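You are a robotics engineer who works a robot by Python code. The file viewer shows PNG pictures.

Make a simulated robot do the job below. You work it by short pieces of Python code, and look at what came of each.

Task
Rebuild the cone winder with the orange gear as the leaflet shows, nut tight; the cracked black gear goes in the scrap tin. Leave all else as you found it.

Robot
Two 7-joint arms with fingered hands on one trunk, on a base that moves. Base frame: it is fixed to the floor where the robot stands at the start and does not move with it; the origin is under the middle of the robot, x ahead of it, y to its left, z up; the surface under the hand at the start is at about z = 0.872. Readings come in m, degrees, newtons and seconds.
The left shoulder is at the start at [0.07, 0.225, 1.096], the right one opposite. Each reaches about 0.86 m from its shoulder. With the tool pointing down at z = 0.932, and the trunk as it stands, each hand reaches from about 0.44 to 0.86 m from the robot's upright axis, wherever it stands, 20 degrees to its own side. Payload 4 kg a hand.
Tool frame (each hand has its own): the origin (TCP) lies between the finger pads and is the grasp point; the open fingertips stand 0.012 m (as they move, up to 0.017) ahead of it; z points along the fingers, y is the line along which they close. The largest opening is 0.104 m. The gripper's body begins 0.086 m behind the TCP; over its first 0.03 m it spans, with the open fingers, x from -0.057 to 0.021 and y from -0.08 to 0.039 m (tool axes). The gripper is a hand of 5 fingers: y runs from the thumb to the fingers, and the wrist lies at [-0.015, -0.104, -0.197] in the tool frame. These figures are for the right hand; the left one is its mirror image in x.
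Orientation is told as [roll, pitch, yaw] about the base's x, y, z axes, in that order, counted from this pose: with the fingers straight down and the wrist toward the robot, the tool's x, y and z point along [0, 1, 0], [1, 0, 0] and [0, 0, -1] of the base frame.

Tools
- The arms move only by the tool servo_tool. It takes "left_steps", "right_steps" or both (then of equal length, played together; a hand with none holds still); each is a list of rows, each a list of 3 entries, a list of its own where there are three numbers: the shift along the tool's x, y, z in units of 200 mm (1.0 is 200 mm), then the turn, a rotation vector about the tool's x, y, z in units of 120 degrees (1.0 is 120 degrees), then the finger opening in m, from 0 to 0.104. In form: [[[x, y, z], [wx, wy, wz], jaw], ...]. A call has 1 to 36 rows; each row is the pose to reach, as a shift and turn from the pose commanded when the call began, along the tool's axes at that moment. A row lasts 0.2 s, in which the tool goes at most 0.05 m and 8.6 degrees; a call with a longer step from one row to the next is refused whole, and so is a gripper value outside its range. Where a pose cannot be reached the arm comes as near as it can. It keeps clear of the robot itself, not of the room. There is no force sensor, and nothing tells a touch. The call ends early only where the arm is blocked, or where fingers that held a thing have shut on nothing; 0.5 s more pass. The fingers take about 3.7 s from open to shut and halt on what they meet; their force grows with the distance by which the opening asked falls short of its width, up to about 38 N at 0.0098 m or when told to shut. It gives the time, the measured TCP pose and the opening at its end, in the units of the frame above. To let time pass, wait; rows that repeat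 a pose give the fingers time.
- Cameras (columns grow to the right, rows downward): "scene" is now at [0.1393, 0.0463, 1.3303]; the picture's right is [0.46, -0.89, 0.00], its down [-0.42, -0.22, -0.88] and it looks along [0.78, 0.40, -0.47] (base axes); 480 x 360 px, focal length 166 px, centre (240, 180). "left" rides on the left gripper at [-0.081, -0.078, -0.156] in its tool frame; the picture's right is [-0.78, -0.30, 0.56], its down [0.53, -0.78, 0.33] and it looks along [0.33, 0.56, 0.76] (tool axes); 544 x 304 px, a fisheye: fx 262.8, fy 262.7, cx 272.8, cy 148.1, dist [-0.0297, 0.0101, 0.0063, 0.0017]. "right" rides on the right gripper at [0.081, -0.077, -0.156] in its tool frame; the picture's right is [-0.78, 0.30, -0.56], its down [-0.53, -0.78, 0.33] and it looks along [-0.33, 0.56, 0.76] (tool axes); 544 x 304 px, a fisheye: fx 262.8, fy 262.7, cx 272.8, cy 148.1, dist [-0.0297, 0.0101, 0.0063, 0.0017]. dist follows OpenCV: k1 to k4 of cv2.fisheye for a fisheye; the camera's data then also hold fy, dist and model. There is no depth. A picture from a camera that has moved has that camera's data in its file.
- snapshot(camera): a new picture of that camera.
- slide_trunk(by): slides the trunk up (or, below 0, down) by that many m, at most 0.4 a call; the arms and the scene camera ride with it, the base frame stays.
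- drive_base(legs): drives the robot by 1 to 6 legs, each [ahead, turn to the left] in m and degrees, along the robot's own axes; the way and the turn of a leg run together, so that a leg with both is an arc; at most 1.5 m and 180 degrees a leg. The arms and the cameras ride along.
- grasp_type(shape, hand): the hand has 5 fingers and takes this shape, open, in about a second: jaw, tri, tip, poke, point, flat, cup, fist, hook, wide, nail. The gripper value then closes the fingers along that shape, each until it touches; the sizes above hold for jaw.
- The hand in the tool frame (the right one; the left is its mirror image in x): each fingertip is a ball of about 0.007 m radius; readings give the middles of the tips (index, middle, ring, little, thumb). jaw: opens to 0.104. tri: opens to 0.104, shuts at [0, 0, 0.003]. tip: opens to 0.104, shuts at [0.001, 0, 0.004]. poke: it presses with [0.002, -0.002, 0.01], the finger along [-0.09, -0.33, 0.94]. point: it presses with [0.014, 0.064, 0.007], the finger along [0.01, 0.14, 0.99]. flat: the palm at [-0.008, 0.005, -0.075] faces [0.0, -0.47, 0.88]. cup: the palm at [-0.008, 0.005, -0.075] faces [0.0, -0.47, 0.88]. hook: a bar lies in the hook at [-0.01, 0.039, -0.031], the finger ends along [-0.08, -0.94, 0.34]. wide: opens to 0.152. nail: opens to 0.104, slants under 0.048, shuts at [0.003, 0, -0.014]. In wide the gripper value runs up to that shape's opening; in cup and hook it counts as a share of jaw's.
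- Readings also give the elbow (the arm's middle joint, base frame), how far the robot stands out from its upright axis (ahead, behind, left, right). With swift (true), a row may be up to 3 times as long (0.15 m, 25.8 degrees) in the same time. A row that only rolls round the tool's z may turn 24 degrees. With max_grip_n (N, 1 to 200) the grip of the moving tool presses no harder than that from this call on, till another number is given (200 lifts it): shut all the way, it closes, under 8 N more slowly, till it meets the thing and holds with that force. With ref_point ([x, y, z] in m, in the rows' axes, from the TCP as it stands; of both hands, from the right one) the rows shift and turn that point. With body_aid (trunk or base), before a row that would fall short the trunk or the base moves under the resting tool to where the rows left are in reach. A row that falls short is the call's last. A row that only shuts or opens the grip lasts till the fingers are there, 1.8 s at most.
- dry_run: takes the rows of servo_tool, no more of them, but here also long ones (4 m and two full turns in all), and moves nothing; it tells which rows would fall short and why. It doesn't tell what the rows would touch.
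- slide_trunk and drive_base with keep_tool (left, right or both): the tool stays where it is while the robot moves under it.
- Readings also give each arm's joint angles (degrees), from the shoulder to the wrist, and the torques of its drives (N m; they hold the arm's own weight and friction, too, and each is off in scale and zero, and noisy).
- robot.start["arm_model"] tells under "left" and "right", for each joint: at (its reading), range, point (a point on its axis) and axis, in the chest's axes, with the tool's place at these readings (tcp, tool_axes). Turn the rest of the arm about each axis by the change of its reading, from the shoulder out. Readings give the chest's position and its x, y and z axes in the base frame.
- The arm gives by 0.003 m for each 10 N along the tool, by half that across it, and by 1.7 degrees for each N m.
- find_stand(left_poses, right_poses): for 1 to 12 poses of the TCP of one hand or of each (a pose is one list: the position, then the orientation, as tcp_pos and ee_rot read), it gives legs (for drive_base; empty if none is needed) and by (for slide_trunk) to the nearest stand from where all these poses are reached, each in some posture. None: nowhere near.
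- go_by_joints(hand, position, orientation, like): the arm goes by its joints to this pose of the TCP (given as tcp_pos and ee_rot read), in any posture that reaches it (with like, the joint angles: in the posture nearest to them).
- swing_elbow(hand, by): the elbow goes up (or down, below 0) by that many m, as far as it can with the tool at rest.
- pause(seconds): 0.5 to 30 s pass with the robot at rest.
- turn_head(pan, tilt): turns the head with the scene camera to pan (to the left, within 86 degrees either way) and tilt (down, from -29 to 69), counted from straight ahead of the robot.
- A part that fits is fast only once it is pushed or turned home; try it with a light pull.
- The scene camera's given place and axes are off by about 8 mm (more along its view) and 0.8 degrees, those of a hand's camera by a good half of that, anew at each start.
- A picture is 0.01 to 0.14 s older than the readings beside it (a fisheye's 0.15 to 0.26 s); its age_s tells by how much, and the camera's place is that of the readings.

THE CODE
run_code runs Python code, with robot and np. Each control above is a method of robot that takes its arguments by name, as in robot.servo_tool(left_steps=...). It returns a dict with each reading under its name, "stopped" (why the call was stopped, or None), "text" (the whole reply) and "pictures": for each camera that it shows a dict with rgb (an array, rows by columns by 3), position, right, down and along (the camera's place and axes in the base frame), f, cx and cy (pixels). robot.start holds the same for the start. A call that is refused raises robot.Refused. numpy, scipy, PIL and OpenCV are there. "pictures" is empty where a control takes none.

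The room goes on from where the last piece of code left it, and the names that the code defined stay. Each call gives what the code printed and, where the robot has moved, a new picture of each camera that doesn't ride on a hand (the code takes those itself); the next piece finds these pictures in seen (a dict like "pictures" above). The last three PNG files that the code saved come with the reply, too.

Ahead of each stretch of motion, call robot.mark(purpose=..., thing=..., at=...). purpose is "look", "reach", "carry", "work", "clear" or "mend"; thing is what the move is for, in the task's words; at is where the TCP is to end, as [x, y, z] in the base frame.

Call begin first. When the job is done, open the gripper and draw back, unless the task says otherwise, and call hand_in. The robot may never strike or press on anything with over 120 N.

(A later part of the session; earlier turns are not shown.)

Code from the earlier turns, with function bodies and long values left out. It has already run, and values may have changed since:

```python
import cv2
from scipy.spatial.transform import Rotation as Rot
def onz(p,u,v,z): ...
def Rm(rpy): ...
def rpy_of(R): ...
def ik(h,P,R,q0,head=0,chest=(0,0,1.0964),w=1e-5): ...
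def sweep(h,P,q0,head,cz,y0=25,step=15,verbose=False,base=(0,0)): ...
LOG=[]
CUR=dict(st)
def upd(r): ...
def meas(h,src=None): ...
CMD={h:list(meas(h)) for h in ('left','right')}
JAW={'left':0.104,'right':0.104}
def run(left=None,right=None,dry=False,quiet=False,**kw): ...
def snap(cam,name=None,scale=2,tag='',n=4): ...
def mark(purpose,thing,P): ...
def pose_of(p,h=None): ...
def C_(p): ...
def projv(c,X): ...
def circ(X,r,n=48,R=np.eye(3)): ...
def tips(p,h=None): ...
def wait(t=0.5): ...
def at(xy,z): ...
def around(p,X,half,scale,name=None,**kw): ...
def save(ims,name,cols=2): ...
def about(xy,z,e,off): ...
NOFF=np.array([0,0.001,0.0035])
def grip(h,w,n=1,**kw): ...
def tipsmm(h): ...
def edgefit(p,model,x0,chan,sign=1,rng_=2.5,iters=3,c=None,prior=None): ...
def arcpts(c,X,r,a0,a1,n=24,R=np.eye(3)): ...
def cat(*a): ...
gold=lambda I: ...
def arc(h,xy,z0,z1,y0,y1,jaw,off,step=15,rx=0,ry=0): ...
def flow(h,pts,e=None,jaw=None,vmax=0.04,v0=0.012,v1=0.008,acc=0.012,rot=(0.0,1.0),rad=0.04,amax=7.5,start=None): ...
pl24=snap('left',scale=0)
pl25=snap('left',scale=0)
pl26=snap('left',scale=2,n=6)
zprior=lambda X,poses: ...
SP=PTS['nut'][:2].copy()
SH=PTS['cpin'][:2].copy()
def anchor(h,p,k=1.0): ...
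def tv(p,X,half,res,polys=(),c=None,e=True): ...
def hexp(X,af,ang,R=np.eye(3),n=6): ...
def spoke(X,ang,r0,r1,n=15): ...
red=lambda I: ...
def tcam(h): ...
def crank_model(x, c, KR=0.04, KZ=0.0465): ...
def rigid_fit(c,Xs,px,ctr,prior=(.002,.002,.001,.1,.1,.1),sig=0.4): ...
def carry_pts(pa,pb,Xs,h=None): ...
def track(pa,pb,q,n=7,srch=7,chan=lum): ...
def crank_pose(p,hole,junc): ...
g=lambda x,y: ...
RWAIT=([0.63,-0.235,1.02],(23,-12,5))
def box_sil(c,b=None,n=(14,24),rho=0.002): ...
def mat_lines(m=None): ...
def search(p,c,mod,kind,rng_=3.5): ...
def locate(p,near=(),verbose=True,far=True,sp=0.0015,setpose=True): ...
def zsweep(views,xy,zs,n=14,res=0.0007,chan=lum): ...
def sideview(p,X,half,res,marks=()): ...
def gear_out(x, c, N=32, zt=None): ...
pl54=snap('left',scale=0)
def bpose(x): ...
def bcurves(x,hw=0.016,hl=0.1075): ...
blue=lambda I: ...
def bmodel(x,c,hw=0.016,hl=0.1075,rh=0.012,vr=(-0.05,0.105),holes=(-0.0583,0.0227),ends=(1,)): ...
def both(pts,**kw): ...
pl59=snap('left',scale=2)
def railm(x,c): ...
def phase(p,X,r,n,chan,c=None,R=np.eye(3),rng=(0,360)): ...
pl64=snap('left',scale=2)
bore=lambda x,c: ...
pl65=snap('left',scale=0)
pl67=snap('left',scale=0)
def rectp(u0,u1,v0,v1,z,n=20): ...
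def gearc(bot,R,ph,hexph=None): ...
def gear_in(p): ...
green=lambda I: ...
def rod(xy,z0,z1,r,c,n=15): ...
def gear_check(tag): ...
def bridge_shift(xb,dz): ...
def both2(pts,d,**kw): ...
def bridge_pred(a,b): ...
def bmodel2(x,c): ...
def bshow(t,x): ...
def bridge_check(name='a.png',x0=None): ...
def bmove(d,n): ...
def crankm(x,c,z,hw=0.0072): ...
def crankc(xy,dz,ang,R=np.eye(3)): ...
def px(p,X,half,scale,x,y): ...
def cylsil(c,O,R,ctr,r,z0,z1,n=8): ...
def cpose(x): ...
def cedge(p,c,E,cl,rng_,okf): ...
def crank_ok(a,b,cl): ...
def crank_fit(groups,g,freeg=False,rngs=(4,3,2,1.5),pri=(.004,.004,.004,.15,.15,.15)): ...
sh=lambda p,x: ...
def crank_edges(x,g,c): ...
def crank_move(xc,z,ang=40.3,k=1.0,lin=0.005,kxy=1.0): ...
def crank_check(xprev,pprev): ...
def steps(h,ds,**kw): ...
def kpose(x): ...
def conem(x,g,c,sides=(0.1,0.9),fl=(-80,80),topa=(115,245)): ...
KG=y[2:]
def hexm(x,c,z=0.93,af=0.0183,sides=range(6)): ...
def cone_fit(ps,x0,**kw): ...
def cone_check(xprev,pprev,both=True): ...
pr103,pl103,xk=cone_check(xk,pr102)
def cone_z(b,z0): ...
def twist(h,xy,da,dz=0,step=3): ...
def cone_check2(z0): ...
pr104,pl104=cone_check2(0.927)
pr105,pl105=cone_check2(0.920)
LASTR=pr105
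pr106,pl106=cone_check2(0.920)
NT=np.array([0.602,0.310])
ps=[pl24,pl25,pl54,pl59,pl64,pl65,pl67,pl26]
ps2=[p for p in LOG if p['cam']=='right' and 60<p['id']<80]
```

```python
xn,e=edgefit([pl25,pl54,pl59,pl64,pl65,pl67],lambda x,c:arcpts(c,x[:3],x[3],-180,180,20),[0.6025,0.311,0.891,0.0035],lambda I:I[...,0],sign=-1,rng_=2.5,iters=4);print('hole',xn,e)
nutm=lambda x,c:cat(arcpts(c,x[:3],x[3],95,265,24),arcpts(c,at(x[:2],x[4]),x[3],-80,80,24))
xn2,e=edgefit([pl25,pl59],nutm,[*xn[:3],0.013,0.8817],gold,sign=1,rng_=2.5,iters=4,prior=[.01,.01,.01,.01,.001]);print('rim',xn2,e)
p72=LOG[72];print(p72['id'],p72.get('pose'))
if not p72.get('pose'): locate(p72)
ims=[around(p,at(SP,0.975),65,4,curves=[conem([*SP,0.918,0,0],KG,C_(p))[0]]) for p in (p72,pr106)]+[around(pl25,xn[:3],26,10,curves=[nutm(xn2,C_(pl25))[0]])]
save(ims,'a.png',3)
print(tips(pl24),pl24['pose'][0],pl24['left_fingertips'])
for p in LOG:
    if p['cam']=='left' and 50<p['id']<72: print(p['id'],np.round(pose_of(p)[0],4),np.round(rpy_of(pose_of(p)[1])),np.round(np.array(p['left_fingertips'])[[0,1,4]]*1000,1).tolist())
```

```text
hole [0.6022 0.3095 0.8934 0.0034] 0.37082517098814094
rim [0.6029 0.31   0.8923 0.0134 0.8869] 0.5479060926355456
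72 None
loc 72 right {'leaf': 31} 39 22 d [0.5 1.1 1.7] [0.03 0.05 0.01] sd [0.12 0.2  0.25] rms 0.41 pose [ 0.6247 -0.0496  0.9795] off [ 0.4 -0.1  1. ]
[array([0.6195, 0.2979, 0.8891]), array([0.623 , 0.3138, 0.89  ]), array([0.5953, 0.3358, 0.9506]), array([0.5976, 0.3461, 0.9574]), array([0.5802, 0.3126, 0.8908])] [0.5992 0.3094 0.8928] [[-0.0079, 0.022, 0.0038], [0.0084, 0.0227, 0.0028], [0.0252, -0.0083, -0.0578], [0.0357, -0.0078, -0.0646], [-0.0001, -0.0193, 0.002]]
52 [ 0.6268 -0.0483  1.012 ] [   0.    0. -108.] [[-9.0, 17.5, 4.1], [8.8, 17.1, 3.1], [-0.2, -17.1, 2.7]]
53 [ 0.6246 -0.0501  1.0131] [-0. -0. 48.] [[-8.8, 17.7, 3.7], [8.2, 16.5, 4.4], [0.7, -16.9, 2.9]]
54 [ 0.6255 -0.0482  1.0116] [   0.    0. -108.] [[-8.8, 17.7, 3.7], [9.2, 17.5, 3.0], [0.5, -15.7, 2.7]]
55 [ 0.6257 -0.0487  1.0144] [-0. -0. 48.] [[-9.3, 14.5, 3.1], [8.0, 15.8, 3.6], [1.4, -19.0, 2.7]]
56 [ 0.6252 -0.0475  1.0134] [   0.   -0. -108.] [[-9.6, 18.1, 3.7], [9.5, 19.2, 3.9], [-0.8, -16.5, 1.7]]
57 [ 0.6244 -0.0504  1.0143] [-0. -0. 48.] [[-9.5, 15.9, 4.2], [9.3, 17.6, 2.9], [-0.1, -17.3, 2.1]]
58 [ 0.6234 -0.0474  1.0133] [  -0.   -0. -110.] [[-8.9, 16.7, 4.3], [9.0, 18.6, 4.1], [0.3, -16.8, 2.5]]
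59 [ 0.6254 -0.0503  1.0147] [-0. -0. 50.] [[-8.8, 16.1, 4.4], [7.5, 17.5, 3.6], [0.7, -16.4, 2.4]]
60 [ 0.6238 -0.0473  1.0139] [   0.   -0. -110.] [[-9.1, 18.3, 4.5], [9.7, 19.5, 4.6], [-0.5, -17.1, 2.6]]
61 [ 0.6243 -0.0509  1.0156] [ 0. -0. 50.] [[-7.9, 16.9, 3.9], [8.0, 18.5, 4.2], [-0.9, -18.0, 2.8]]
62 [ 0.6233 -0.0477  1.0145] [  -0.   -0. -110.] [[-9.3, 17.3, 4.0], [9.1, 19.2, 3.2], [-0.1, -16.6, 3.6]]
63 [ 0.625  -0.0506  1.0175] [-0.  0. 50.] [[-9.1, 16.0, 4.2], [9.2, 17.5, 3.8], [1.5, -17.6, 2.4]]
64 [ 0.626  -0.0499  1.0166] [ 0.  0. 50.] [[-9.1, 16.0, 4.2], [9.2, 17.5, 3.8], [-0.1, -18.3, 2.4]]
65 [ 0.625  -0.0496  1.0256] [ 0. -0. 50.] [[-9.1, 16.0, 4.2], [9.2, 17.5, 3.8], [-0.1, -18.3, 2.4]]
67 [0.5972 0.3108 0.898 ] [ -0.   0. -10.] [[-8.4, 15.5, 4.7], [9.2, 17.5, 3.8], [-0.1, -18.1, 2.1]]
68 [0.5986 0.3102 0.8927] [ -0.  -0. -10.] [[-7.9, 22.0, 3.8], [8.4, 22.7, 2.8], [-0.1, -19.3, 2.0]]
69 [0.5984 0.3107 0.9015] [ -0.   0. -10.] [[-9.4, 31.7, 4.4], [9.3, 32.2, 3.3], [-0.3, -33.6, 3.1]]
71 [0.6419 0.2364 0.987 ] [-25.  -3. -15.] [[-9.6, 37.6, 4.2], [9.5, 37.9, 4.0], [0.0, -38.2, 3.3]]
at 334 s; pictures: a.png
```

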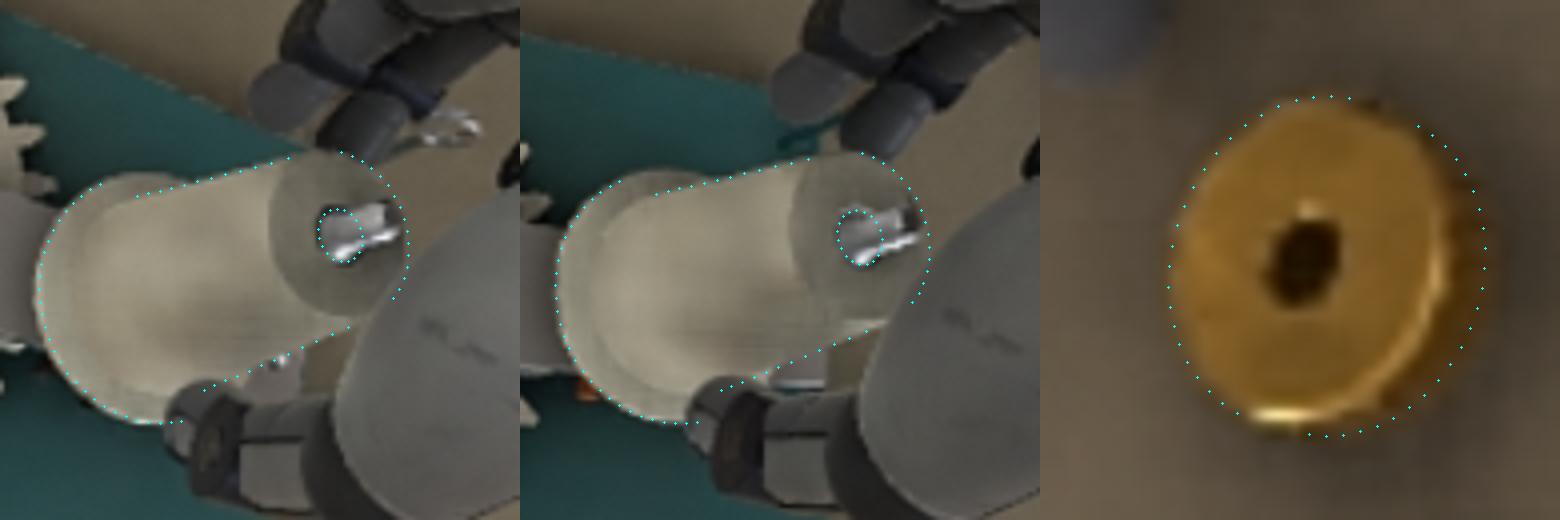

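```python
ql=np.array(CUR['left_joint angles'])
q1,_=ik('left',[*SP,1.015],Rm((0,0,0)),ql,0,(0.0615,0,1.206))
print(sweep('left',[*SP,1.015],q1,0,1.206,y0=0,step=20,verbose=True,base=(0.0615,0)))
NT=np.array([0.6025,0.3098]);EN=(0,0,25);GN=about(NT,0.8903,EN,NOFF)
P=CMD['right'][0];b=flow('right',[P+[0,0,0.062],[0.63,-0.13,1.045],RWAIT[0]],RWAIT[1],vmax=0.028,v0=0.008,rot=(0.25,1),rad=0.03,acc=0.007)
a=flow('left',[GN+[0,-0.004,0.09],GN+[0,0,0.06]],EN,vmax=0.024,acc=0.007)
mark('reach','nut',GN)
anchor('left',pl106,0.5)
print(len(a),len(b));run(left=a,right=b)
upd(robot.grasp_type(shape='tri',hand='left'));JAW['left']=0.104
pr107=snap('right',scale=2);locate(pr107);pl107=snap('left',scale=2);locate(pl107)
```

```text
0 [ 106.    9. -108.   93.   67.  -71.   92.] 0.0 [0.39 0.26 0.09]
   -20 [ 106.   14. -108.   96.   68.  -58.   72.] 0.0 [0.38 0.29 0.08]
   -40 [ 103.   19. -106.   94.   76.  -48.   44.] 0.0 [0.38 0.31 0.07]
   -60 [ 97.  21. -98.  88.  91. -48.   9.] 0.0 [0.38 0.32 0.03]
   -80 [ 90.  19. -90.  79. 105. -56. -24.] 0.0 [0.39 0.31 0.  ]
   -100 [ 87.  14. -84.  67. 113. -69. -51.] 0.0 [ 0.39  0.29 -0.01]
   -120 [ 87.   6. -81.  53. 118. -84. -74.] 0.0 [ 0.4   0.24 -0.02]
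   -140 [  88.   -4.  -82.   34.  118. -100.  -98.] 0.0 [ 0.4   0.18 -0.01]
   -160 [  93.  -20. -126.    8.  155. -112. -129.] 0.0051 [0.38 0.1  0.01]
   0 [ 106.    9. -108.   93.   67.  -71.   92.] 0.0 [0.39 0.26 0.09]
   20 [ 106.    2. -109.   87.   71.  -83.  108.] 0.0 [0.39 0.22 0.09]
   40 [ 105.   -4. -108.   78.   77.  -93.  120.] 0.0 [0.39 0.18 0.08]
   60 [ 103.  -10. -108.   66.   83. -102.  132.] 0.0 [0.38 0.15 0.07]
   80 [ 100.  -16. -107.   51.   88. -111.  142.] 0.0 [0.38 0.12 0.05]
   100 [ 101.  -20. -115.   40.  103. -112.  153.] 0.0076 [0.37 0.09 0.05]
[-140, 80]
8 11
left pos [0.6018 0.3098 0.9553] rpy [ 0.6 -0.2 24.9] meas-cmd mm [0.2 0.4 1.5] deg [ 0.63  0.07 -0.1 ] w 0.0407 q [97.1, 62.7, -109.1, 115.4, 49.2, -72.8, 88.0] tau [14.35, -0.66, 7.21, -0.16, -0.64, 0.06, -0.05]
right pos [ 0.6325 -0.235   1.0232] rpy [ 22.9 -11.8   5.2] meas-cmd mm [ 2.5 -0.   3.2] deg [-0.12  0.19  0.18] w 0.0492 q [95.8, 69.3, -103.4, 112.0, -113.2, 31.3, -123.8] tau [13.23, -1.89, 8.43, 0.6, -0.28, -0.77, -0.01]
loc 212 right {'leaf': 32} 46 31 d [ 0.9  0.5 -0.9] [0.11 0.1  0.02] sd [0.21 0.25 0.27] rms 0.39 pose [ 0.6331 -0.2345  1.022 ] off [3.1 0.5 2. ]
loc 213 left {} 7 21 d [ 0.1 -0.4  0.8] [-0.01 -0.01  0.04] sd [0.22 0.45 0.38] rms 0.34 pose [0.6023 0.3104 0.956 ] off [0.7 1.  2.2]
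at 338 s; pictures: scene, right.png, left.png
```

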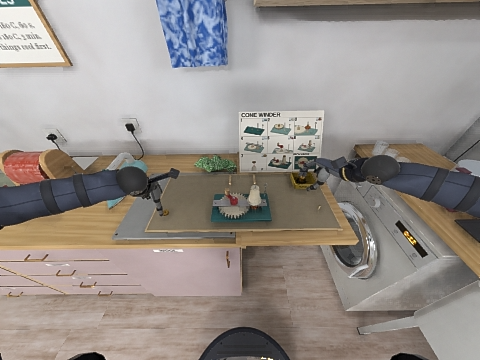

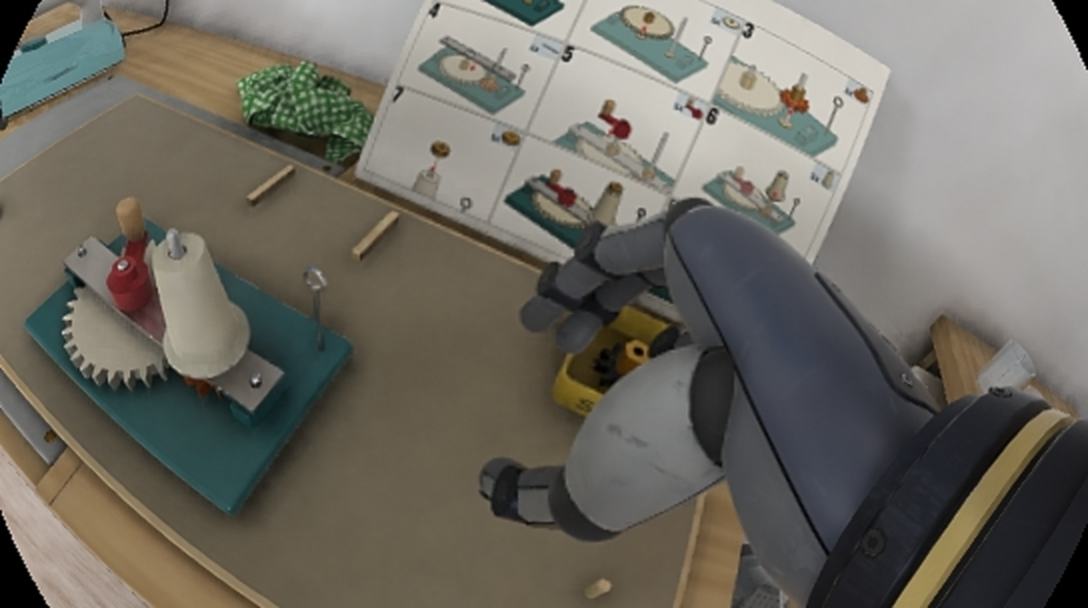

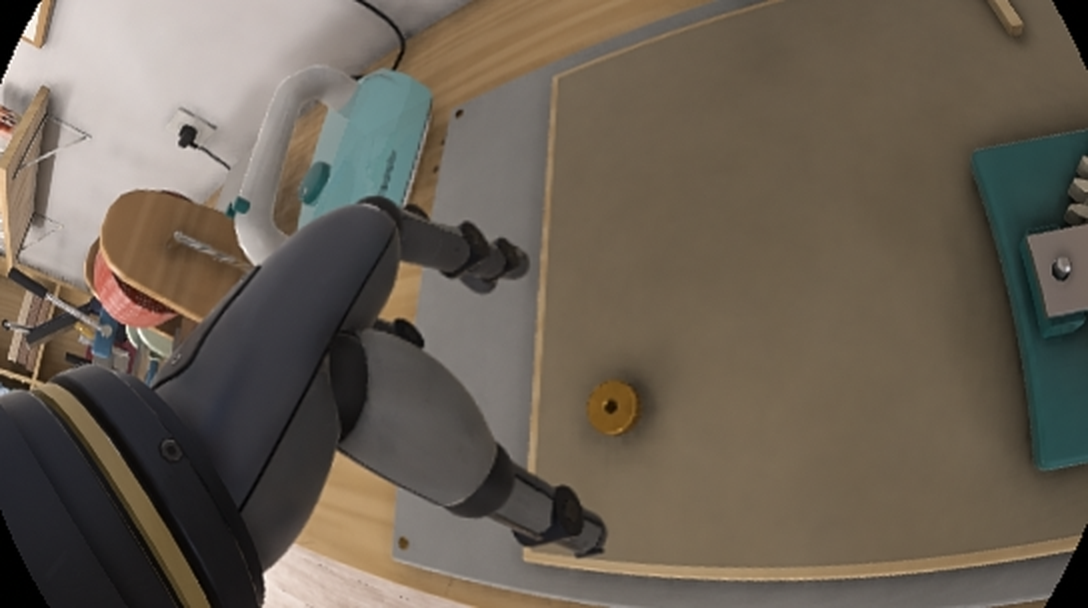

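```python
def nut_fit(ps,x0,fixz=False,rim=(95,265)):
    def m(x,c):
        X_=np.r_[x[:2],x0[2]] if fixz else x[:3];b=arcpts(c,X_,.0034,-180,180,16)
        return cat(arcpts(c,X_-[0,0,.0008],.0131,*rim,24),(b[0],b[1],-b[2]))
    x,e=edgefit(ps,m,x0[:2] if fixz else x0[:3],gold,sign=1,rng_=3,iters=4);return (np.r_[x,x0[2]] if fixz else x),round(e,2)
print(nut_fit([pl107,pl25,pl59,pl64],np.array([*NT,0.893])),nut_fit(pl107,np.array([*NT,0.893]),True))
anchor('left',pl107)
EN=(-0.5,0.1,25);NT=nut_fit(pl107,np.array([*NT,0.893]),True)[0][:2];GN=about(NT,0.8903,EN,[0,0.0003,0.0035])
a=flow('left',[GN+[0,0,0.005]],EN,0.037,vmax=0.01,v0=0.006,v1=0.003,acc=0.003,rot=(0,0.85));print(len(a))
run(left=a);wait(0.6)
pl108=snap('left',scale=0);locate(pl108);xn,e=nut_fit(pl108,np.array([*NT,0.893]),True);Pt,Rt_=pl108['pose'];print(xn,e,'in tool',Rt_.T@(xn-Pt)*1000,tipsmm('left'))
save([around(pl108,xn,60,6,curves=[circ(xn,.0128,24)])],'a.png',1)
```

```text
(array([0.6026, 0.309 , 0.8946]), 0.7) (array([0.6027, 0.3097, 0.893 ]), 0.58)
7
left pos [0.603  0.3089 0.8984] rpy [ 0.   0.1 24.9] meas-cmd mm [ 0.6 -0.7 -0.4] deg [ 0.45  0.21 -0.1 ] w 0.0378 q [91.2, 60.5, -112.5, 112.4, 42.4, -67.4, 93.5] tau [14.51, 0.35, 6.99, 0.35, -0.61, -0.01, 0.0]
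loc 214 left {} 3 17 d [-0.3 -0.2 -0.2] [0. 0. 0.] sd [0.17 0.54 0.41] rms 0.27 pose [0.6028 0.3093 0.8979] off [ 0.4 -0.3 -0.9]
[0.6033 0.3097 0.893 ] 0.64 in tool [0.2024 0.6154 4.8872] [[-7.8, 26.9, 3.7], [9.8, 26.1, 3.4], [-0.2, -25.7, 3.5]]
at 343 s; pictures: scene, a.png
```

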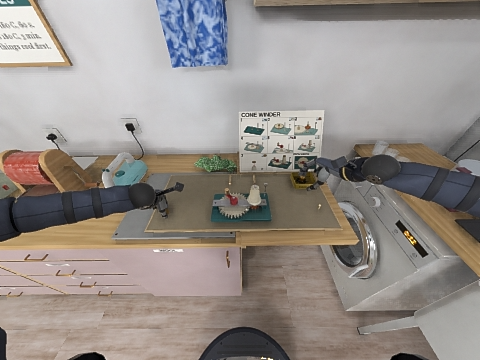

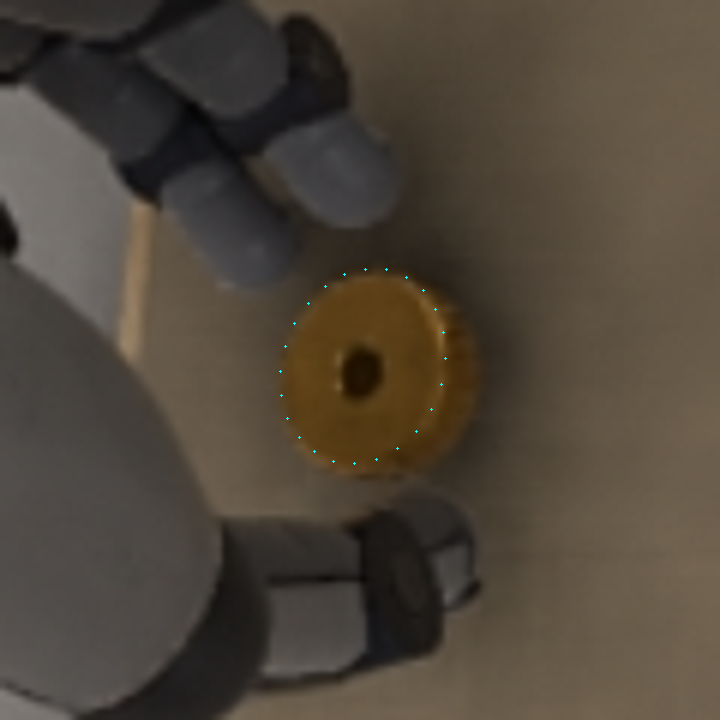

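```python
steps('left',[(0,0,-2.2),(0,0,-4.2),(0,0,-4.2)])
pl109=snap('left',scale=0);locate(pl109)
z=(pl109['pose'][0][2]+meas('left')[0][2])/2;print(z)
if 0.8922<z<0.8947:
    grip('left',0.0,n=2,max_grip_n=7.9);print(tipsmm('left'))
pl110=snap('left',scale=0);locate(pl110);xn,e=nut_fit(pl110,np.array([*NT,0.893]),True,rim=(130,230));Pt,Rt_=pl110['pose'];print(xn,e,'in tool',Rt_.T@(xn-Pt)*1000,tipsmm('left'))
save([around(pl110,xn,50,6,curves=[circ(xn,.0128,24)]),around(LOG[65],pose_of(LOG[65])[0],50,6)],'a.png',2)
```

```text
left pos [0.6026 0.3085 0.8931] rpy [ 0.   0.1 25. ] meas-cmd mm [ 0.2 -1.1 -1.5] deg [ 0.45  0.21 -0.  ] w 0.0372 q [90.6, 60.5, -112.6, 112.3, 41.7, -67.1, 94.0] tau [13.99, 0.37, 6.9, 0.37, -0.68, 0.1, 0.02]
loc 215 left {} 4 17 d [-0.1  0.6  2. ] [ 0.02 -0.02  0.02] sd [0.17 0.5  0.39] rms 0.45 pose [0.6024 0.3093 0.8946] off [-0.  -0.3  0. ]
0.8938707448884453
left pos [0.6026 0.3086 0.8928] rpy [ 0.   0.1 25. ] meas-cmd mm [ 0.1 -1.  -1.8] deg [ 0.45  0.21 -0.  ] w 0.0199 q [90.5, 60.5, -112.6, 112.3, 41.7, -67.1, 94.0] tau [14.38, -0.09, 7.1, 0.25, -0.64, 0.01, -0.02]
[[-8.8, 16.1, 4.7], [8.3, 17.5, 4.0], [-0.5, -17.7, 2.9]]
loc 216 left {} 3 17 d [-0.4  0.2  1.2] [ 0.02 -0.02  0.02] sd [0.16 0.41 0.36] rms 0.3 pose [0.602  0.3089 0.8936] off [-0.5 -0.6 -1. ]
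[0.6023 0.309  0.893 ] 0.64 in tool [-0.108   0.3762  0.5864] [[-8.8, 16.1, 4.7], [8.3, 17.5, 4.0], [-0.5, -17.7, 2.9]]
at 345 s; pictures: scene, a.png
```

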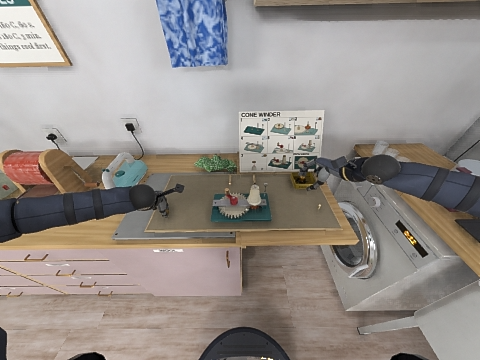

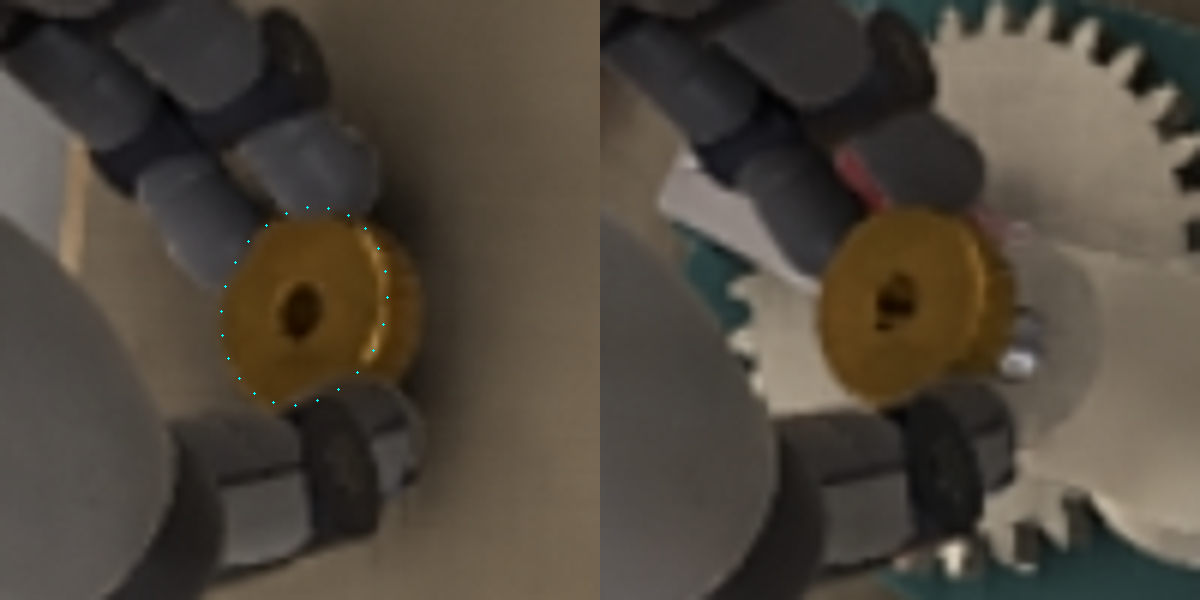

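```python
NB=np.array([0,0.0004,0.0124]);G=about(SP,1.0165,(0,0,70),NB)
mark('carry','nut',about(SP,1.005,(0,0,70),NB))
P=CMD['left'][0]
a=flow('left',[P+[0,0,0.09],G+[-0.004,0.12,0.02],G+[0,0,0.018],G],(0,0,70),vmax=0.036,v0=0.005,v1=0.004,rot=(0.15,0.85),rad=0.05,acc=0.006);print(len(a))
run(left=a+arc('left',SP,1.014,1.014,70,-130,0.0,NOFF,step=20),dry=True)
run(left=a,max_grip_n=8);wait(0.7)
def nut_check(show=True,loc=True):
    a=snap('right',scale=0);b=snap('left',scale=0);locate(a,verbose=False);locate(b)
    Pt,Rt_=b['pose'];xp=Pt+Rt_@[0,0.0004,0.0006];xn,e=nut_fit(b,xp,True,rim=(130,230));print('nut top',xn,e,'off axis mm',np.round((xn[:2]-SP)*1000,1),tipsmm('left'))
    if show: save([around(b,xn,50,6,curves=[circ(xn,.0128,24)]),around(a,at(SP,1.012),30,10,curves=[circ(xn,.0128,24)],pts=[at(SP,1.012)])],'a.png',2)
    return a,b,xn
pr111,pl111,xn=nut_check()
```

```text
18
28 rows every row is in reach
left fingertips at the last pose, as now bent (base frame): [[0.575, 0.207, 1.01], [0.591, 0.201, 1.01], [0.613, 0.221, 1.076], [0.625, 0.218, 1.082], [0.593, 0.237, 1.011]]
left pos [ 0.6256 -0.0504  1.0258] rpy [ 0.3 -0.3 70. ] meas-cmd mm [ 0.5 -0.4 -3.1] deg [0.38 0.18 0.  ] w 0.0199 q [99.7, -11.7, -102.3, 59.0, 80.6, -111.1, 135.8] tau [19.88, 2.12, 5.18, -1.61, -0.5, -0.43, 0.03]
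loc 218 left {'leaf': 5} 31 24 d [-0.5 -0.  -0.1] [-0.   -0.   -0.01] sd [0.25 0.24 0.34] rms 0.28 pose [ 0.6254 -0.0497  1.0264] off [ 0.2  0.2 -2.5]
nut top [ 0.6259 -0.0487  1.0258] 0.5 off axis mm [0.6 0.9] [[-8.8, 16.1, 4.7], [8.3, 17.5, 4.0], [-0.5, -17.7, 2.9]]
at 350 s; pictures: scene, a.png
```

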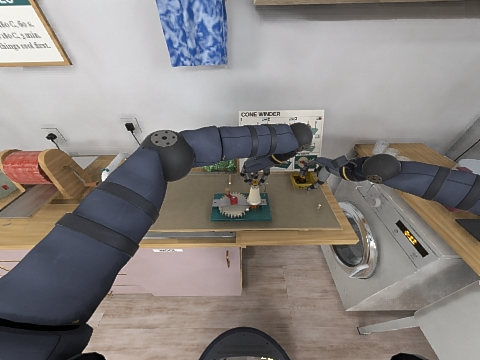

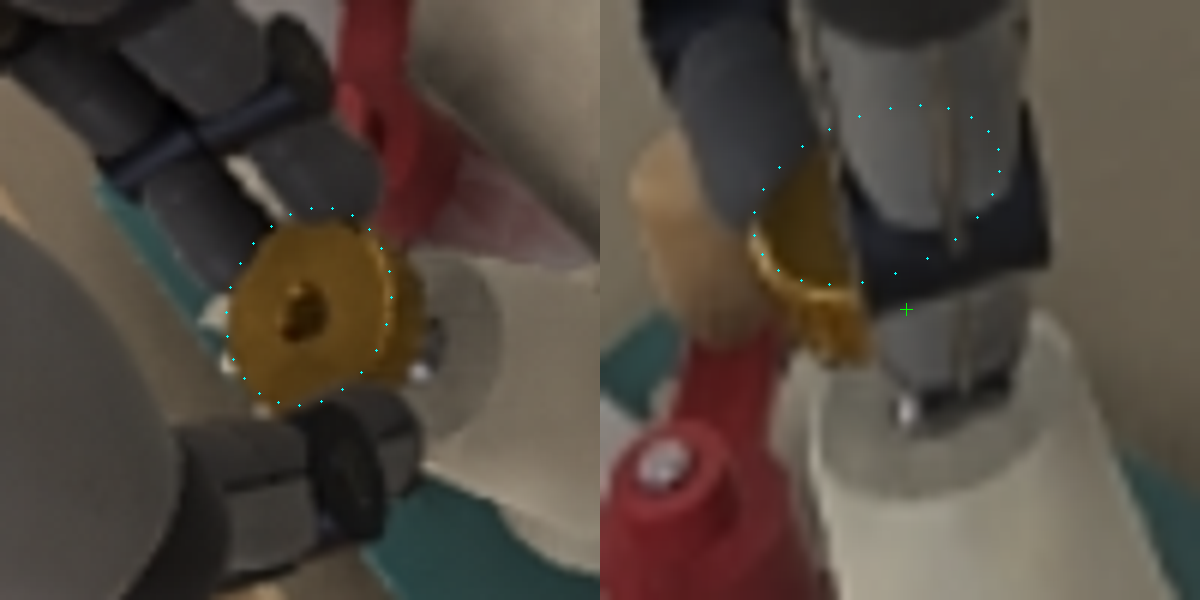

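```python
def hole_px(p):
    Pt,Rt_=p.get('pose') or pose_of(p);q=projv(C_(p),Pt+Rt_@[0,0.0004,0.0006])[0];I=p['rgb'].astype(np.float32)
    G=(I[...,0]-I[...,2])/np.maximum(I[...,0]+I[...,2],1)
    y,x=np.mgrid[:I.shape[0],:I.shape[1]];m=(np.hypot(x-q[0]-2,y-q[1])<24);W=np.clip((G-0.25)/0.25,0,1)*m
    from scipy.ndimage import binary_fill_holes,binary_erosion
    W=np.maximum(W,binary_erosion(binary_fill_holes(W>0.5),iterations=2));cen=np.array([(W*x).sum(),(W*y).sum()])/W.sum()
    for it in range(3):
        D=np.clip(70-I[...,0],0,25)*(np.hypot(x-q[0],y-q[1])<7);q=np.array([(D*x).sum(),(D*y).sum()])/max(D.sum(),1e-6)
    return q,cen
for p in (LOG[63],LOG[64],LOG[65],pl110,pl111):
    if not p.get('pose'): locate(p,verbose=False)
    q,cen=hole_px(p);Pt=p['pose'][0];print(p['id'],Pt,np.round(q,1),np.round(cen,1),'hole',np.round((onz(C_(p),*q,Pt[2]-0.0006)[:2]-SP)*1000,1),'body',np.round((onz(C_(p),*cen,Pt[2]-0.006)[:2]-SP)*1000,1))
save([around(p,p['pose'][0],32,8,curves=[circ(at(SP,1.0005),.0146,24),circ(at(SP,1.0005),.004,10)],pts=[at(SP,p['pose'][0][2]-0.0006)]) for p in (LOG[64],LOG[65],pl111)],'a.png',3)
```

```text
63 [ 0.6254 -0.0494  1.0171] [263.8 190.3] [266.7 190.3] hole [-0.2  2.2] body [0.4 3.7]
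64 [ 0.6254 -0.0497  1.0164] [263.7 190.5] [266.4 190.4] hole [-0.3  1.9] body [0.3 3.6]
65 [ 0.6254 -0.0482  1.0253] [263.7 191.2] [266.8 190.7] hole [-0.8  3.1] body [0.2 4.6]
216 [0.602  0.3089 0.8936] [265.8 191.8] [269.1 190.8] hole [-24.  358.5] body [-22.2 359.2]
218 [ 0.6254 -0.0497  1.0264] [265.5 191.6] [269.1 189.9] hole [-0.4 -0.4] body [0.9 1.8]
at 350 s; pictures: a.png
```

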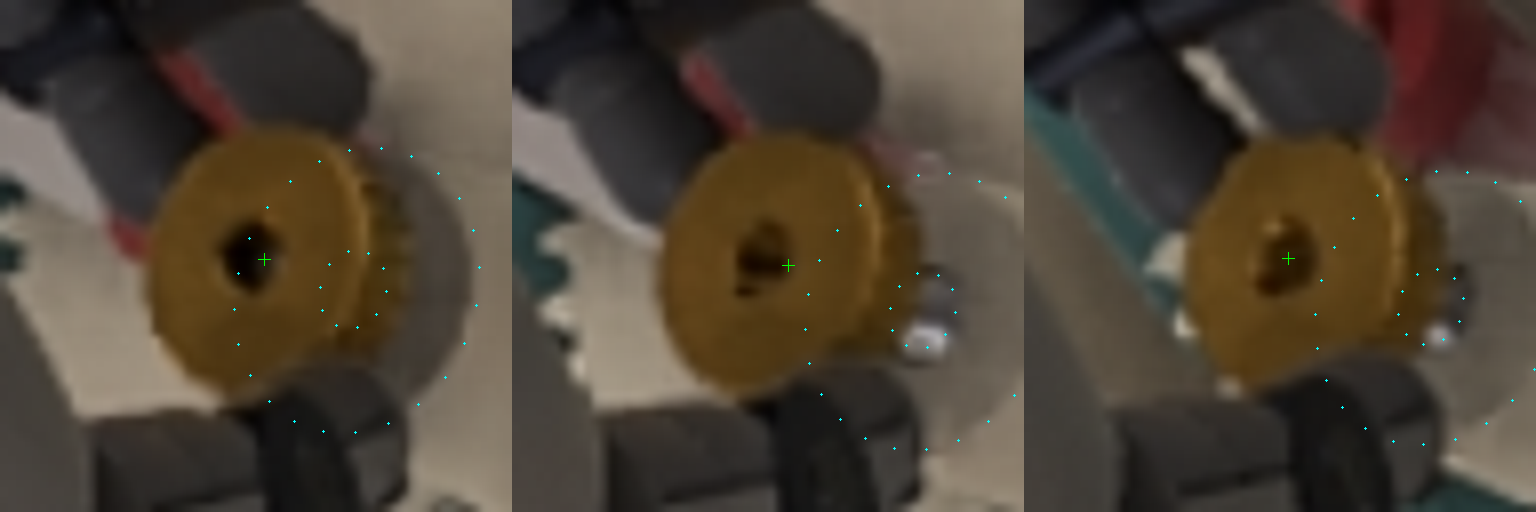

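```python
def nut_check(show=True):
    a=snap('right',scale=0);b=snap('left',scale=0);locate(a,verbose=False);locate(b)
    Pt,Rt_=b['pose'];q,cen=hole_px(b);print('hole px',np.round(q,1),np.round(cen,1),'off',np.round((onz(C_(b),*q,Pt[2]-0.0006)[:2]-SP)*1000,1),tipsmm('left'))
    zs=np.arange(1.005,1.03,0.0001);d=np.linalg.norm(projv(C_(b),np.array([at(SP,z) for z in zs]))-q,axis=1);print('top z if on axis',zs[d.argmin()],round(d.min(),1))
    if show: save([around(b,Pt,50,6,pts=[at(SP,Pt[2]-0.0006)]),around(a,at(SP,1.012),30,10)],'a.png',2)
    return a,b
steps('left',[(0.2,0.1,-1.5),(0.2,0.1,-3.2),(0.2,0.1,-5)],max_grip_n=8);wait(0.5)
pr112,pl112=nut_check()
```

```text
left pos [ 0.6248 -0.0512  1.0212] rpy [ 0.3 -0.3 70. ] meas-cmd mm [-0.5 -1.3 -2.7] deg [0.38 0.18 0.  ] w 0.0199 q [99.2, -11.7, -102.5, 59.0, 80.3, -110.8, 136.0] tau [19.22, 1.23, 5.14, -2.06, -0.47, -0.52, -0.03]
loc 220 left {'leaf': 3} 27 23 d [-0.   0.8  0.1] [ 0.03  0.   -0.03] sd [0.24 0.27 0.34] rms 0.29 pose [ 0.6254 -0.05    1.0211] off [ 0.  -0.1 -2.8]
hole px [265.6 191.3] [269. 190.] off [-0.2 -0.5] [[-8.8, 16.1, 4.7], [8.3, 17.5, 4.0], [-0.5, -17.7, 2.9]]
top z if on axis 1.0200999999999982 0.6
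at 352 s; pictures: scene, a.png
```

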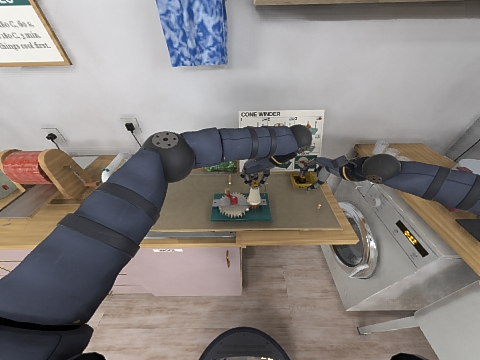

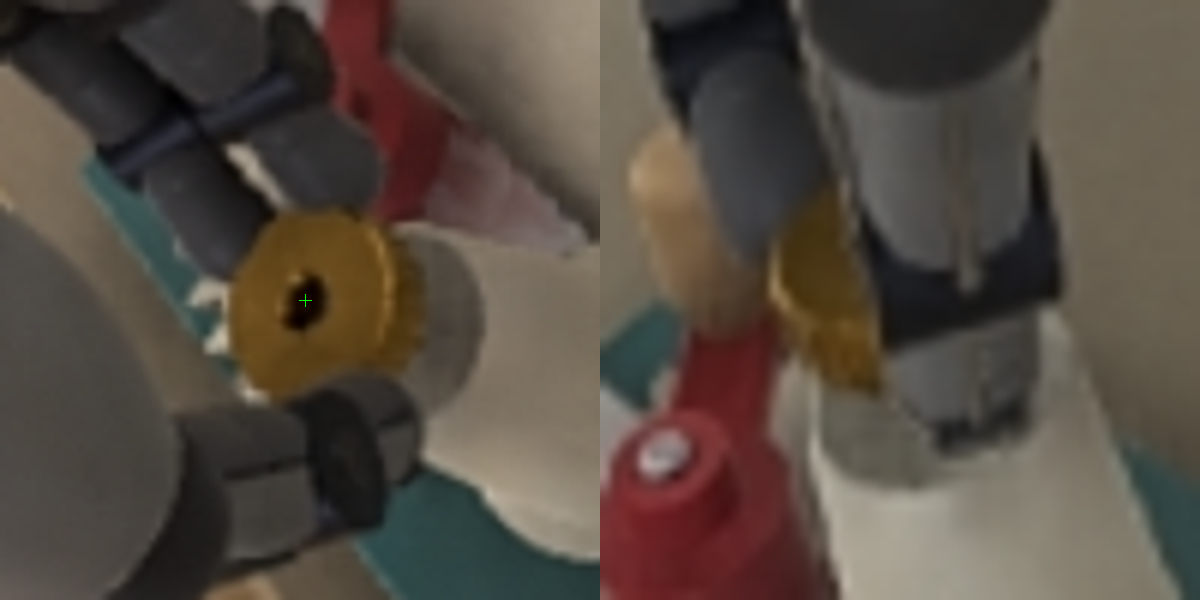

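```python
steps('left',[(0,0.2,-1.5),(0,0.2,-3),(0,0.2,-4.5)],max_grip_n=8);wait(0.5)
pr113,pl113=nut_check()
```

```text
left pos [ 0.6249 -0.0507  1.0176] rpy [ 0.3 -0.3 70. ] meas-cmd mm [-0.5 -1.1 -1.8] deg [0.38 0.18 0.  ] w 0.0199 q [98.7, -11.6, -102.7, 59.1, 80.0, -110.5, 136.2] tau [19.01, 2.66, 4.64, -1.71, -0.69, -0.64, 0.06]
loc 222 left {'leaf': 3} 30 24 d [ 0.7  0.7 -0.6] [ 0.03 -0.   -0.05] sd [0.24 0.23 0.35] rms 0.32 pose [ 0.6255 -0.0496  1.0166] off [ 0.1  0.  -2.8]
hole px [265.5 191.6] [268.9 190.4] off [-0.4 -0.3] [[-8.8, 16.1, 4.7], [7.9, 15.9, 4.3], [-0.5, -17.7, 2.9]]
top z if on axis 1.0157999999999987 0.6
at 353 s; pictures: scene, a.png
```

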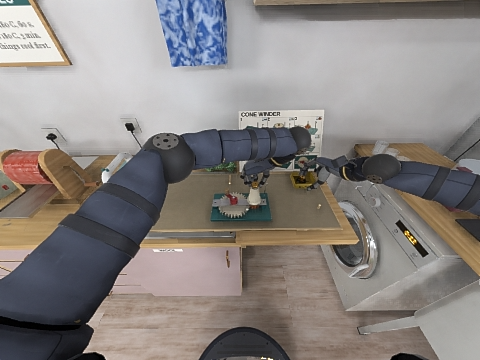

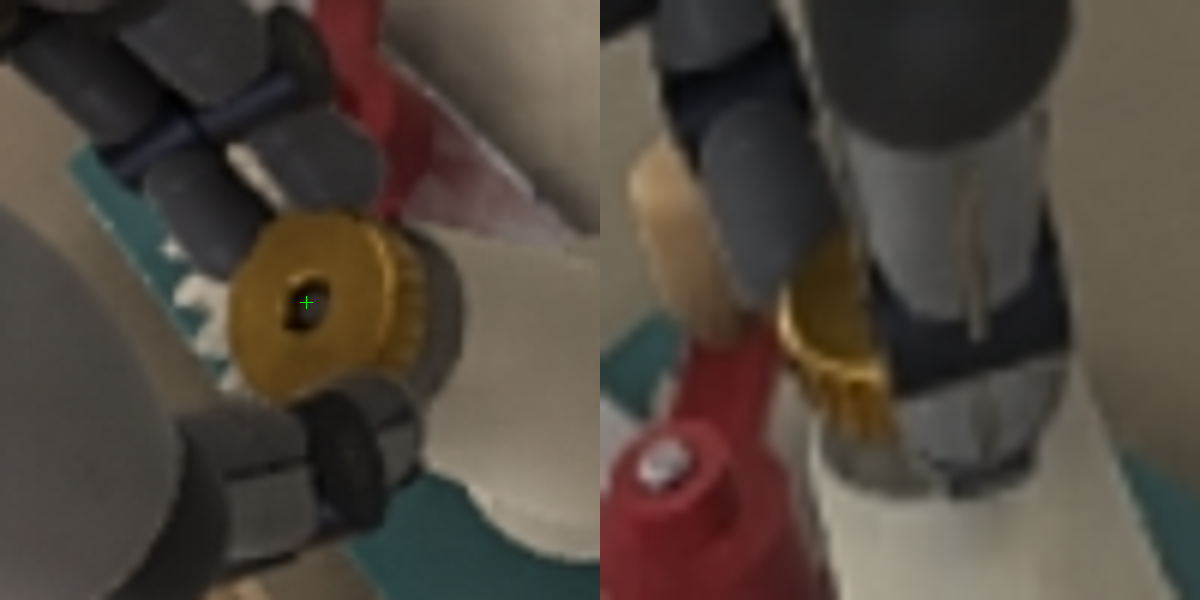

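```python
def topz(p):
    if not p.get('pose'): locate(p,verbose=False)
    q,cen=hole_px(p);zs=np.arange(0.995,1.03,0.0001);Q=projv(C_(p),np.array([at(SP,z) for z in zs]))
    z,e=edgefit(p,lambda x,c:arcpts(c,at(SP,x[0]),.0131,120,240,24),[zs[np.linalg.norm(Q-cen,axis=1).argmin()]+0.003],gold,sign=1,rng_=3)
    return round(zs[np.linalg.norm(Q-q,axis=1).argmin()],4),round(zs[np.linalg.norm(Q-cen,axis=1).argmin()],4),round(z[0],4)
old=[p for p in LOG[:66] if p['cam']=='left' and np.linalg.norm(pose_of(p)[0]-at(SP,1.013))<0.012]
for p in old+[pl113]: print(p['id'],np.round(rpy_of(pose_of(p)[1])),topz(p),p['pose'][0])
sel=[old[0]]+[LOG[i] for i in (53,57,59,61,62,63)]+[pl113]
save([around(p,at(SP,1.012),28,7) for p in sel],'a.png',4)
```

```text
14 [  -0.   -0. -105.] (np.float64(1.0136), np.float64(1.0078), np.float64(1.011)) [ 0.6261 -0.0487  1.0095]
16 [   0.   -0. -105.] (np.float64(1.0126), np.float64(1.0087), np.float64(1.0115)) [ 0.6272 -0.0494  1.0098]
17 [  0.  -0. -75.] (np.float64(1.0131), np.float64(1.0081), np.float64(1.0117)) [ 0.6275 -0.0494  1.0093]
19 [ 0. -0. 45.] (np.float64(1.0114), np.float64(1.009), np.float64(1.0115)) [ 0.6245 -0.0469  1.011 ]
21 [ 0. -0. 45.] (np.float64(1.0114), np.float64(1.0094), np.float64(1.0162)) [ 0.6255 -0.051   1.0105]
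22 [  -0.   -0. -105.] (np.float64(1.0132), np.float64(1.0079), np.float64(1.011)) [ 0.6261 -0.0501  1.0097]
24 [  0.  -1. -44.] (np.float64(1.0177), np.float64(1.0076), np.float64(1.01)) [ 0.6326 -0.0441  1.0083]
26 [ -0.  -0. -45.] (np.float64(1.0125), np.float64(1.0075), np.float64(1.0106)) [ 0.6254 -0.0497  1.009 ]
28 [ -0.  -2. -45.] (np.float64(1.013), np.float64(1.008), np.float64(1.0109)) [ 0.6256 -0.0489  1.0114]
30 [ -0.  -2. -22.] (np.float64(1.0147), np.float64(1.0075), np.float64(1.0111)) [ 0.6264 -0.0469  1.011 ]
32 [ -0.  -2. -22.] (np.float64(1.0142), np.float64(1.0076), np.float64(1.0111)) [ 0.6264 -0.0468  1.011 ]
33 [  0.  -2. -22.] (np.float64(1.0131), np.float64(1.0074), np.float64(1.0109)) [ 0.6255 -0.0487  1.0111]
35 [  -0.   -2. -105.] (np.float64(1.0132), np.float64(1.0076), np.float64(1.0108)) [ 0.6265 -0.0489  1.0133]
36 [  0.  -2. -37.] (np.float64(1.0127), np.float64(1.0081), np.float64(1.0106)) [ 0.6282 -0.0456  1.0129]
38 [  0.  -2. -38.] (np.float64(1.0123), np.float64(1.0083), np.float64(1.0111)) [ 0.6257 -0.0492  1.0133]
39 [ 0. -2. 45.] (np.float64(1.0124), np.float64(1.0102), np.float64(1.0117)) [ 0.6259 -0.0496  1.0144]
41 [  -0.   -0. -105.] (np.float64(1.0116), np.float64(1.0088), np.float64(1.0113)) [ 0.6254 -0.0489  1.0128]
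42 [ 0.  0. 45.] (np.float64(1.0124), np.float64(1.0112), np.float64(1.0125)) [ 0.6253 -0.0501  1.014 ]
43 [ -0.   0. -45.] (np.float64(1.0128), np.float64(1.0086), np.float64(1.0118)) [ 0.625  -0.0499  1.014 ]
45 [  -0.   -0. -108.] (np.float64(1.0124), np.float64(1.0092), np.float64(1.0116)) [ 0.6245 -0.0488  1.0126]
46 [ 0.  0. 48.] (np.float64(1.013), np.float64(1.0125), np.float64(1.0141)) [ 0.6253 -0.0499  1.0153]
47 [  -0.   -0. -108.] (np.float64(1.0114), np.float64(1.0094), np.float64(1.0118)) [ 0.6248 -0.0488  1.0143]
48 [-0.  0. 48.] (np.float64(1.0139), np.float64(1.0134), np.float64(1.0143)) [ 0.6254 -0.0506  1.0172]
49 [-0. -0. 48.] (np.float64(1.0212), np.float64(1.0118), np.float64(1.013)) [ 0.6266 -0.0497  1.0216]
50 [  0.  -0. -45.] (np.float64(1.0128), np.float64(1.0095), np.float64(1.0128)) [ 0.6253 -0.0481  1.0134]
52 [   0.    0. -108.] (np.float64(1.0128), np.float64(1.01), np.float64(1.0128)) [ 0.6262 -0.0487  1.012 ]
53 [-0. -0. 48.] (np.float64(1.0149), np.float64(1.0132), np.float64(1.0151)) [ 0.6246 -0.0507  1.0156]
54 [   0.    0. -108.] (np.float64(1.0141), np.float64(1.0104), np.float64(1.0131)) [ 0.6255 -0.0484  1.0119]
55 [-0. -0. 48.] (np.float64(1.0144), np.float64(1.0128), np.float64(1.0146)) [ 0.6257 -0.0491  1.0146]
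56 [   0.   -0. -108.] (np.float64(1.0144), np.float64(1.0112), np.float64(1.0136)) [ 0.6251 -0.0475  1.0137]
57 [-0. -0. 48.] (np.float64(1.015), np.float64(1.0125), np.float64(1.0142)) [ 0.625  -0.0504  1.0145]
58 [  -0.   -0. -110.] (np.float64(1.0143), np.float64(1.0114), np.float64(1.0138)) [ 0.6239 -0.0479  1.0138]
59 [-0. -0. 50.] (np.float64(1.0155), np.float64(1.0128), np.float64(1.0146)) [ 0.6244 -0.051   1.0155]
60 [   0.   -0. -110.] (np.float64(1.015), np.float64(1.0117), np.float64(1.0143)) [ 0.6244 -0.0479  1.0147]
61 [ 0. -0. 50.] (np.float64(1.0153), np.float64(1.0134), np.float64(1.016)) [ 0.624  -0.0504  1.0167]
62 [  -0.   -0. -110.] (np.float64(1.0153), np.float64(1.0121), np.float64(1.0145)) [ 0.6237 -0.048   1.0142]
63 [-0.  0. 50.] (np.float64(1.0193), np.float64(1.0159), np.float64(1.0187)) [ 0.6254 -0.0494  1.0171]
64 [ 0.  0. 50.] (np.float64(1.0182), np.float64(1.015), np.float64(1.0172)) [ 0.6254 -0.0497  1.0164]
222 [ 0. -0. 70.] (np.float64(1.0158), np.float64(1.0123), np.float64(1.0154)) [ 0.6255 -0.0496  1.0166]
at 353 s; pictures: a.png
```

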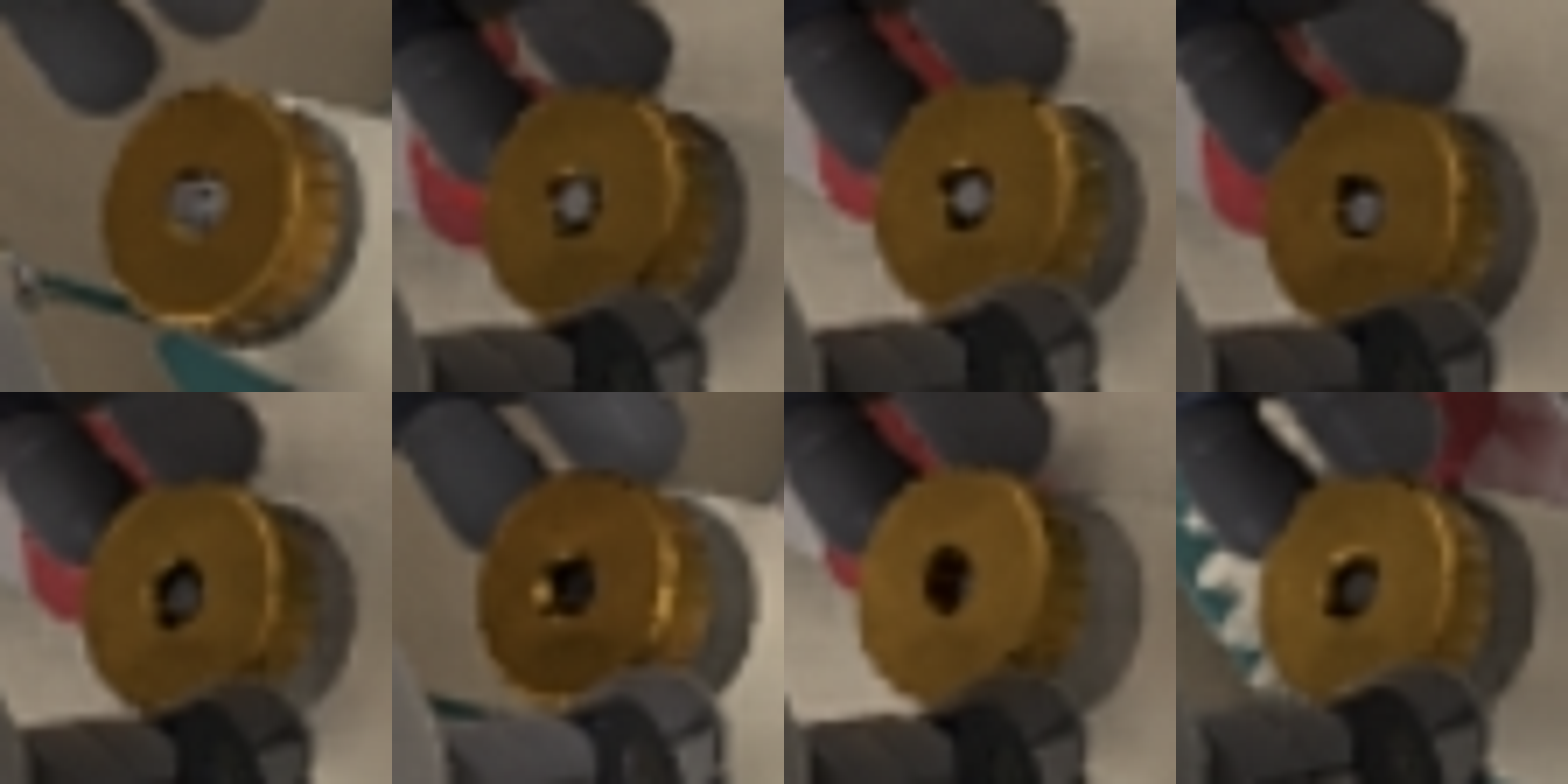

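```python
anchor('left',pl113);NO2=np.array([0,0.0004,0.0035])
mark('work','nut',[*SP,1.013])
a=arc('left',SP,1.0131,1.0121,70,40,0.0,NO2,step=10)+arc('left',SP,1.0121,1.0118,40,-35,0.0,NO2,step=15)
run(left=a,max_grip_n=8);wait(0.5)
pr114,pl114=nut_check();print(topz(pl114))
```

```text
left pos [ 0.6237 -0.0492  1.0168] rpy [  0.6   0.  -34.9] meas-cmd mm [-1.2  0.1  1.5] deg [ 0.49 -0.34  0.1 ] w 0.0195 q [95.9, 19.9, -95.9, 95.3, 67.7, -59.2, 49.0] tau [18.75, -0.03, 7.52, -0.28, -0.25, 0.68, 0.05]
loc 224 left {'leaf': 27, 'floo': 5} 31 35 d [ 0.9  0.3 -0.3] [-0.05  0.03 -0.05] sd [0.13 0.22 0.23] rms 0.39 pose [ 0.6249 -0.0495  1.0161] off [-0.1 -0.2  0.8]
hole px [265.2 190.8] [268.3 190.5] off [0.1 0.3] [[-8.4, 15.4, 3.6], [8.6, 16.1, 4.1], [-0.1, -16.6, 2.9]]
top z if on axis 1.0156999999999987 0.3
(np.float64(1.0157), np.float64(1.0122), np.float64(1.0148))
at 356 s; pictures: scene, a.png
```

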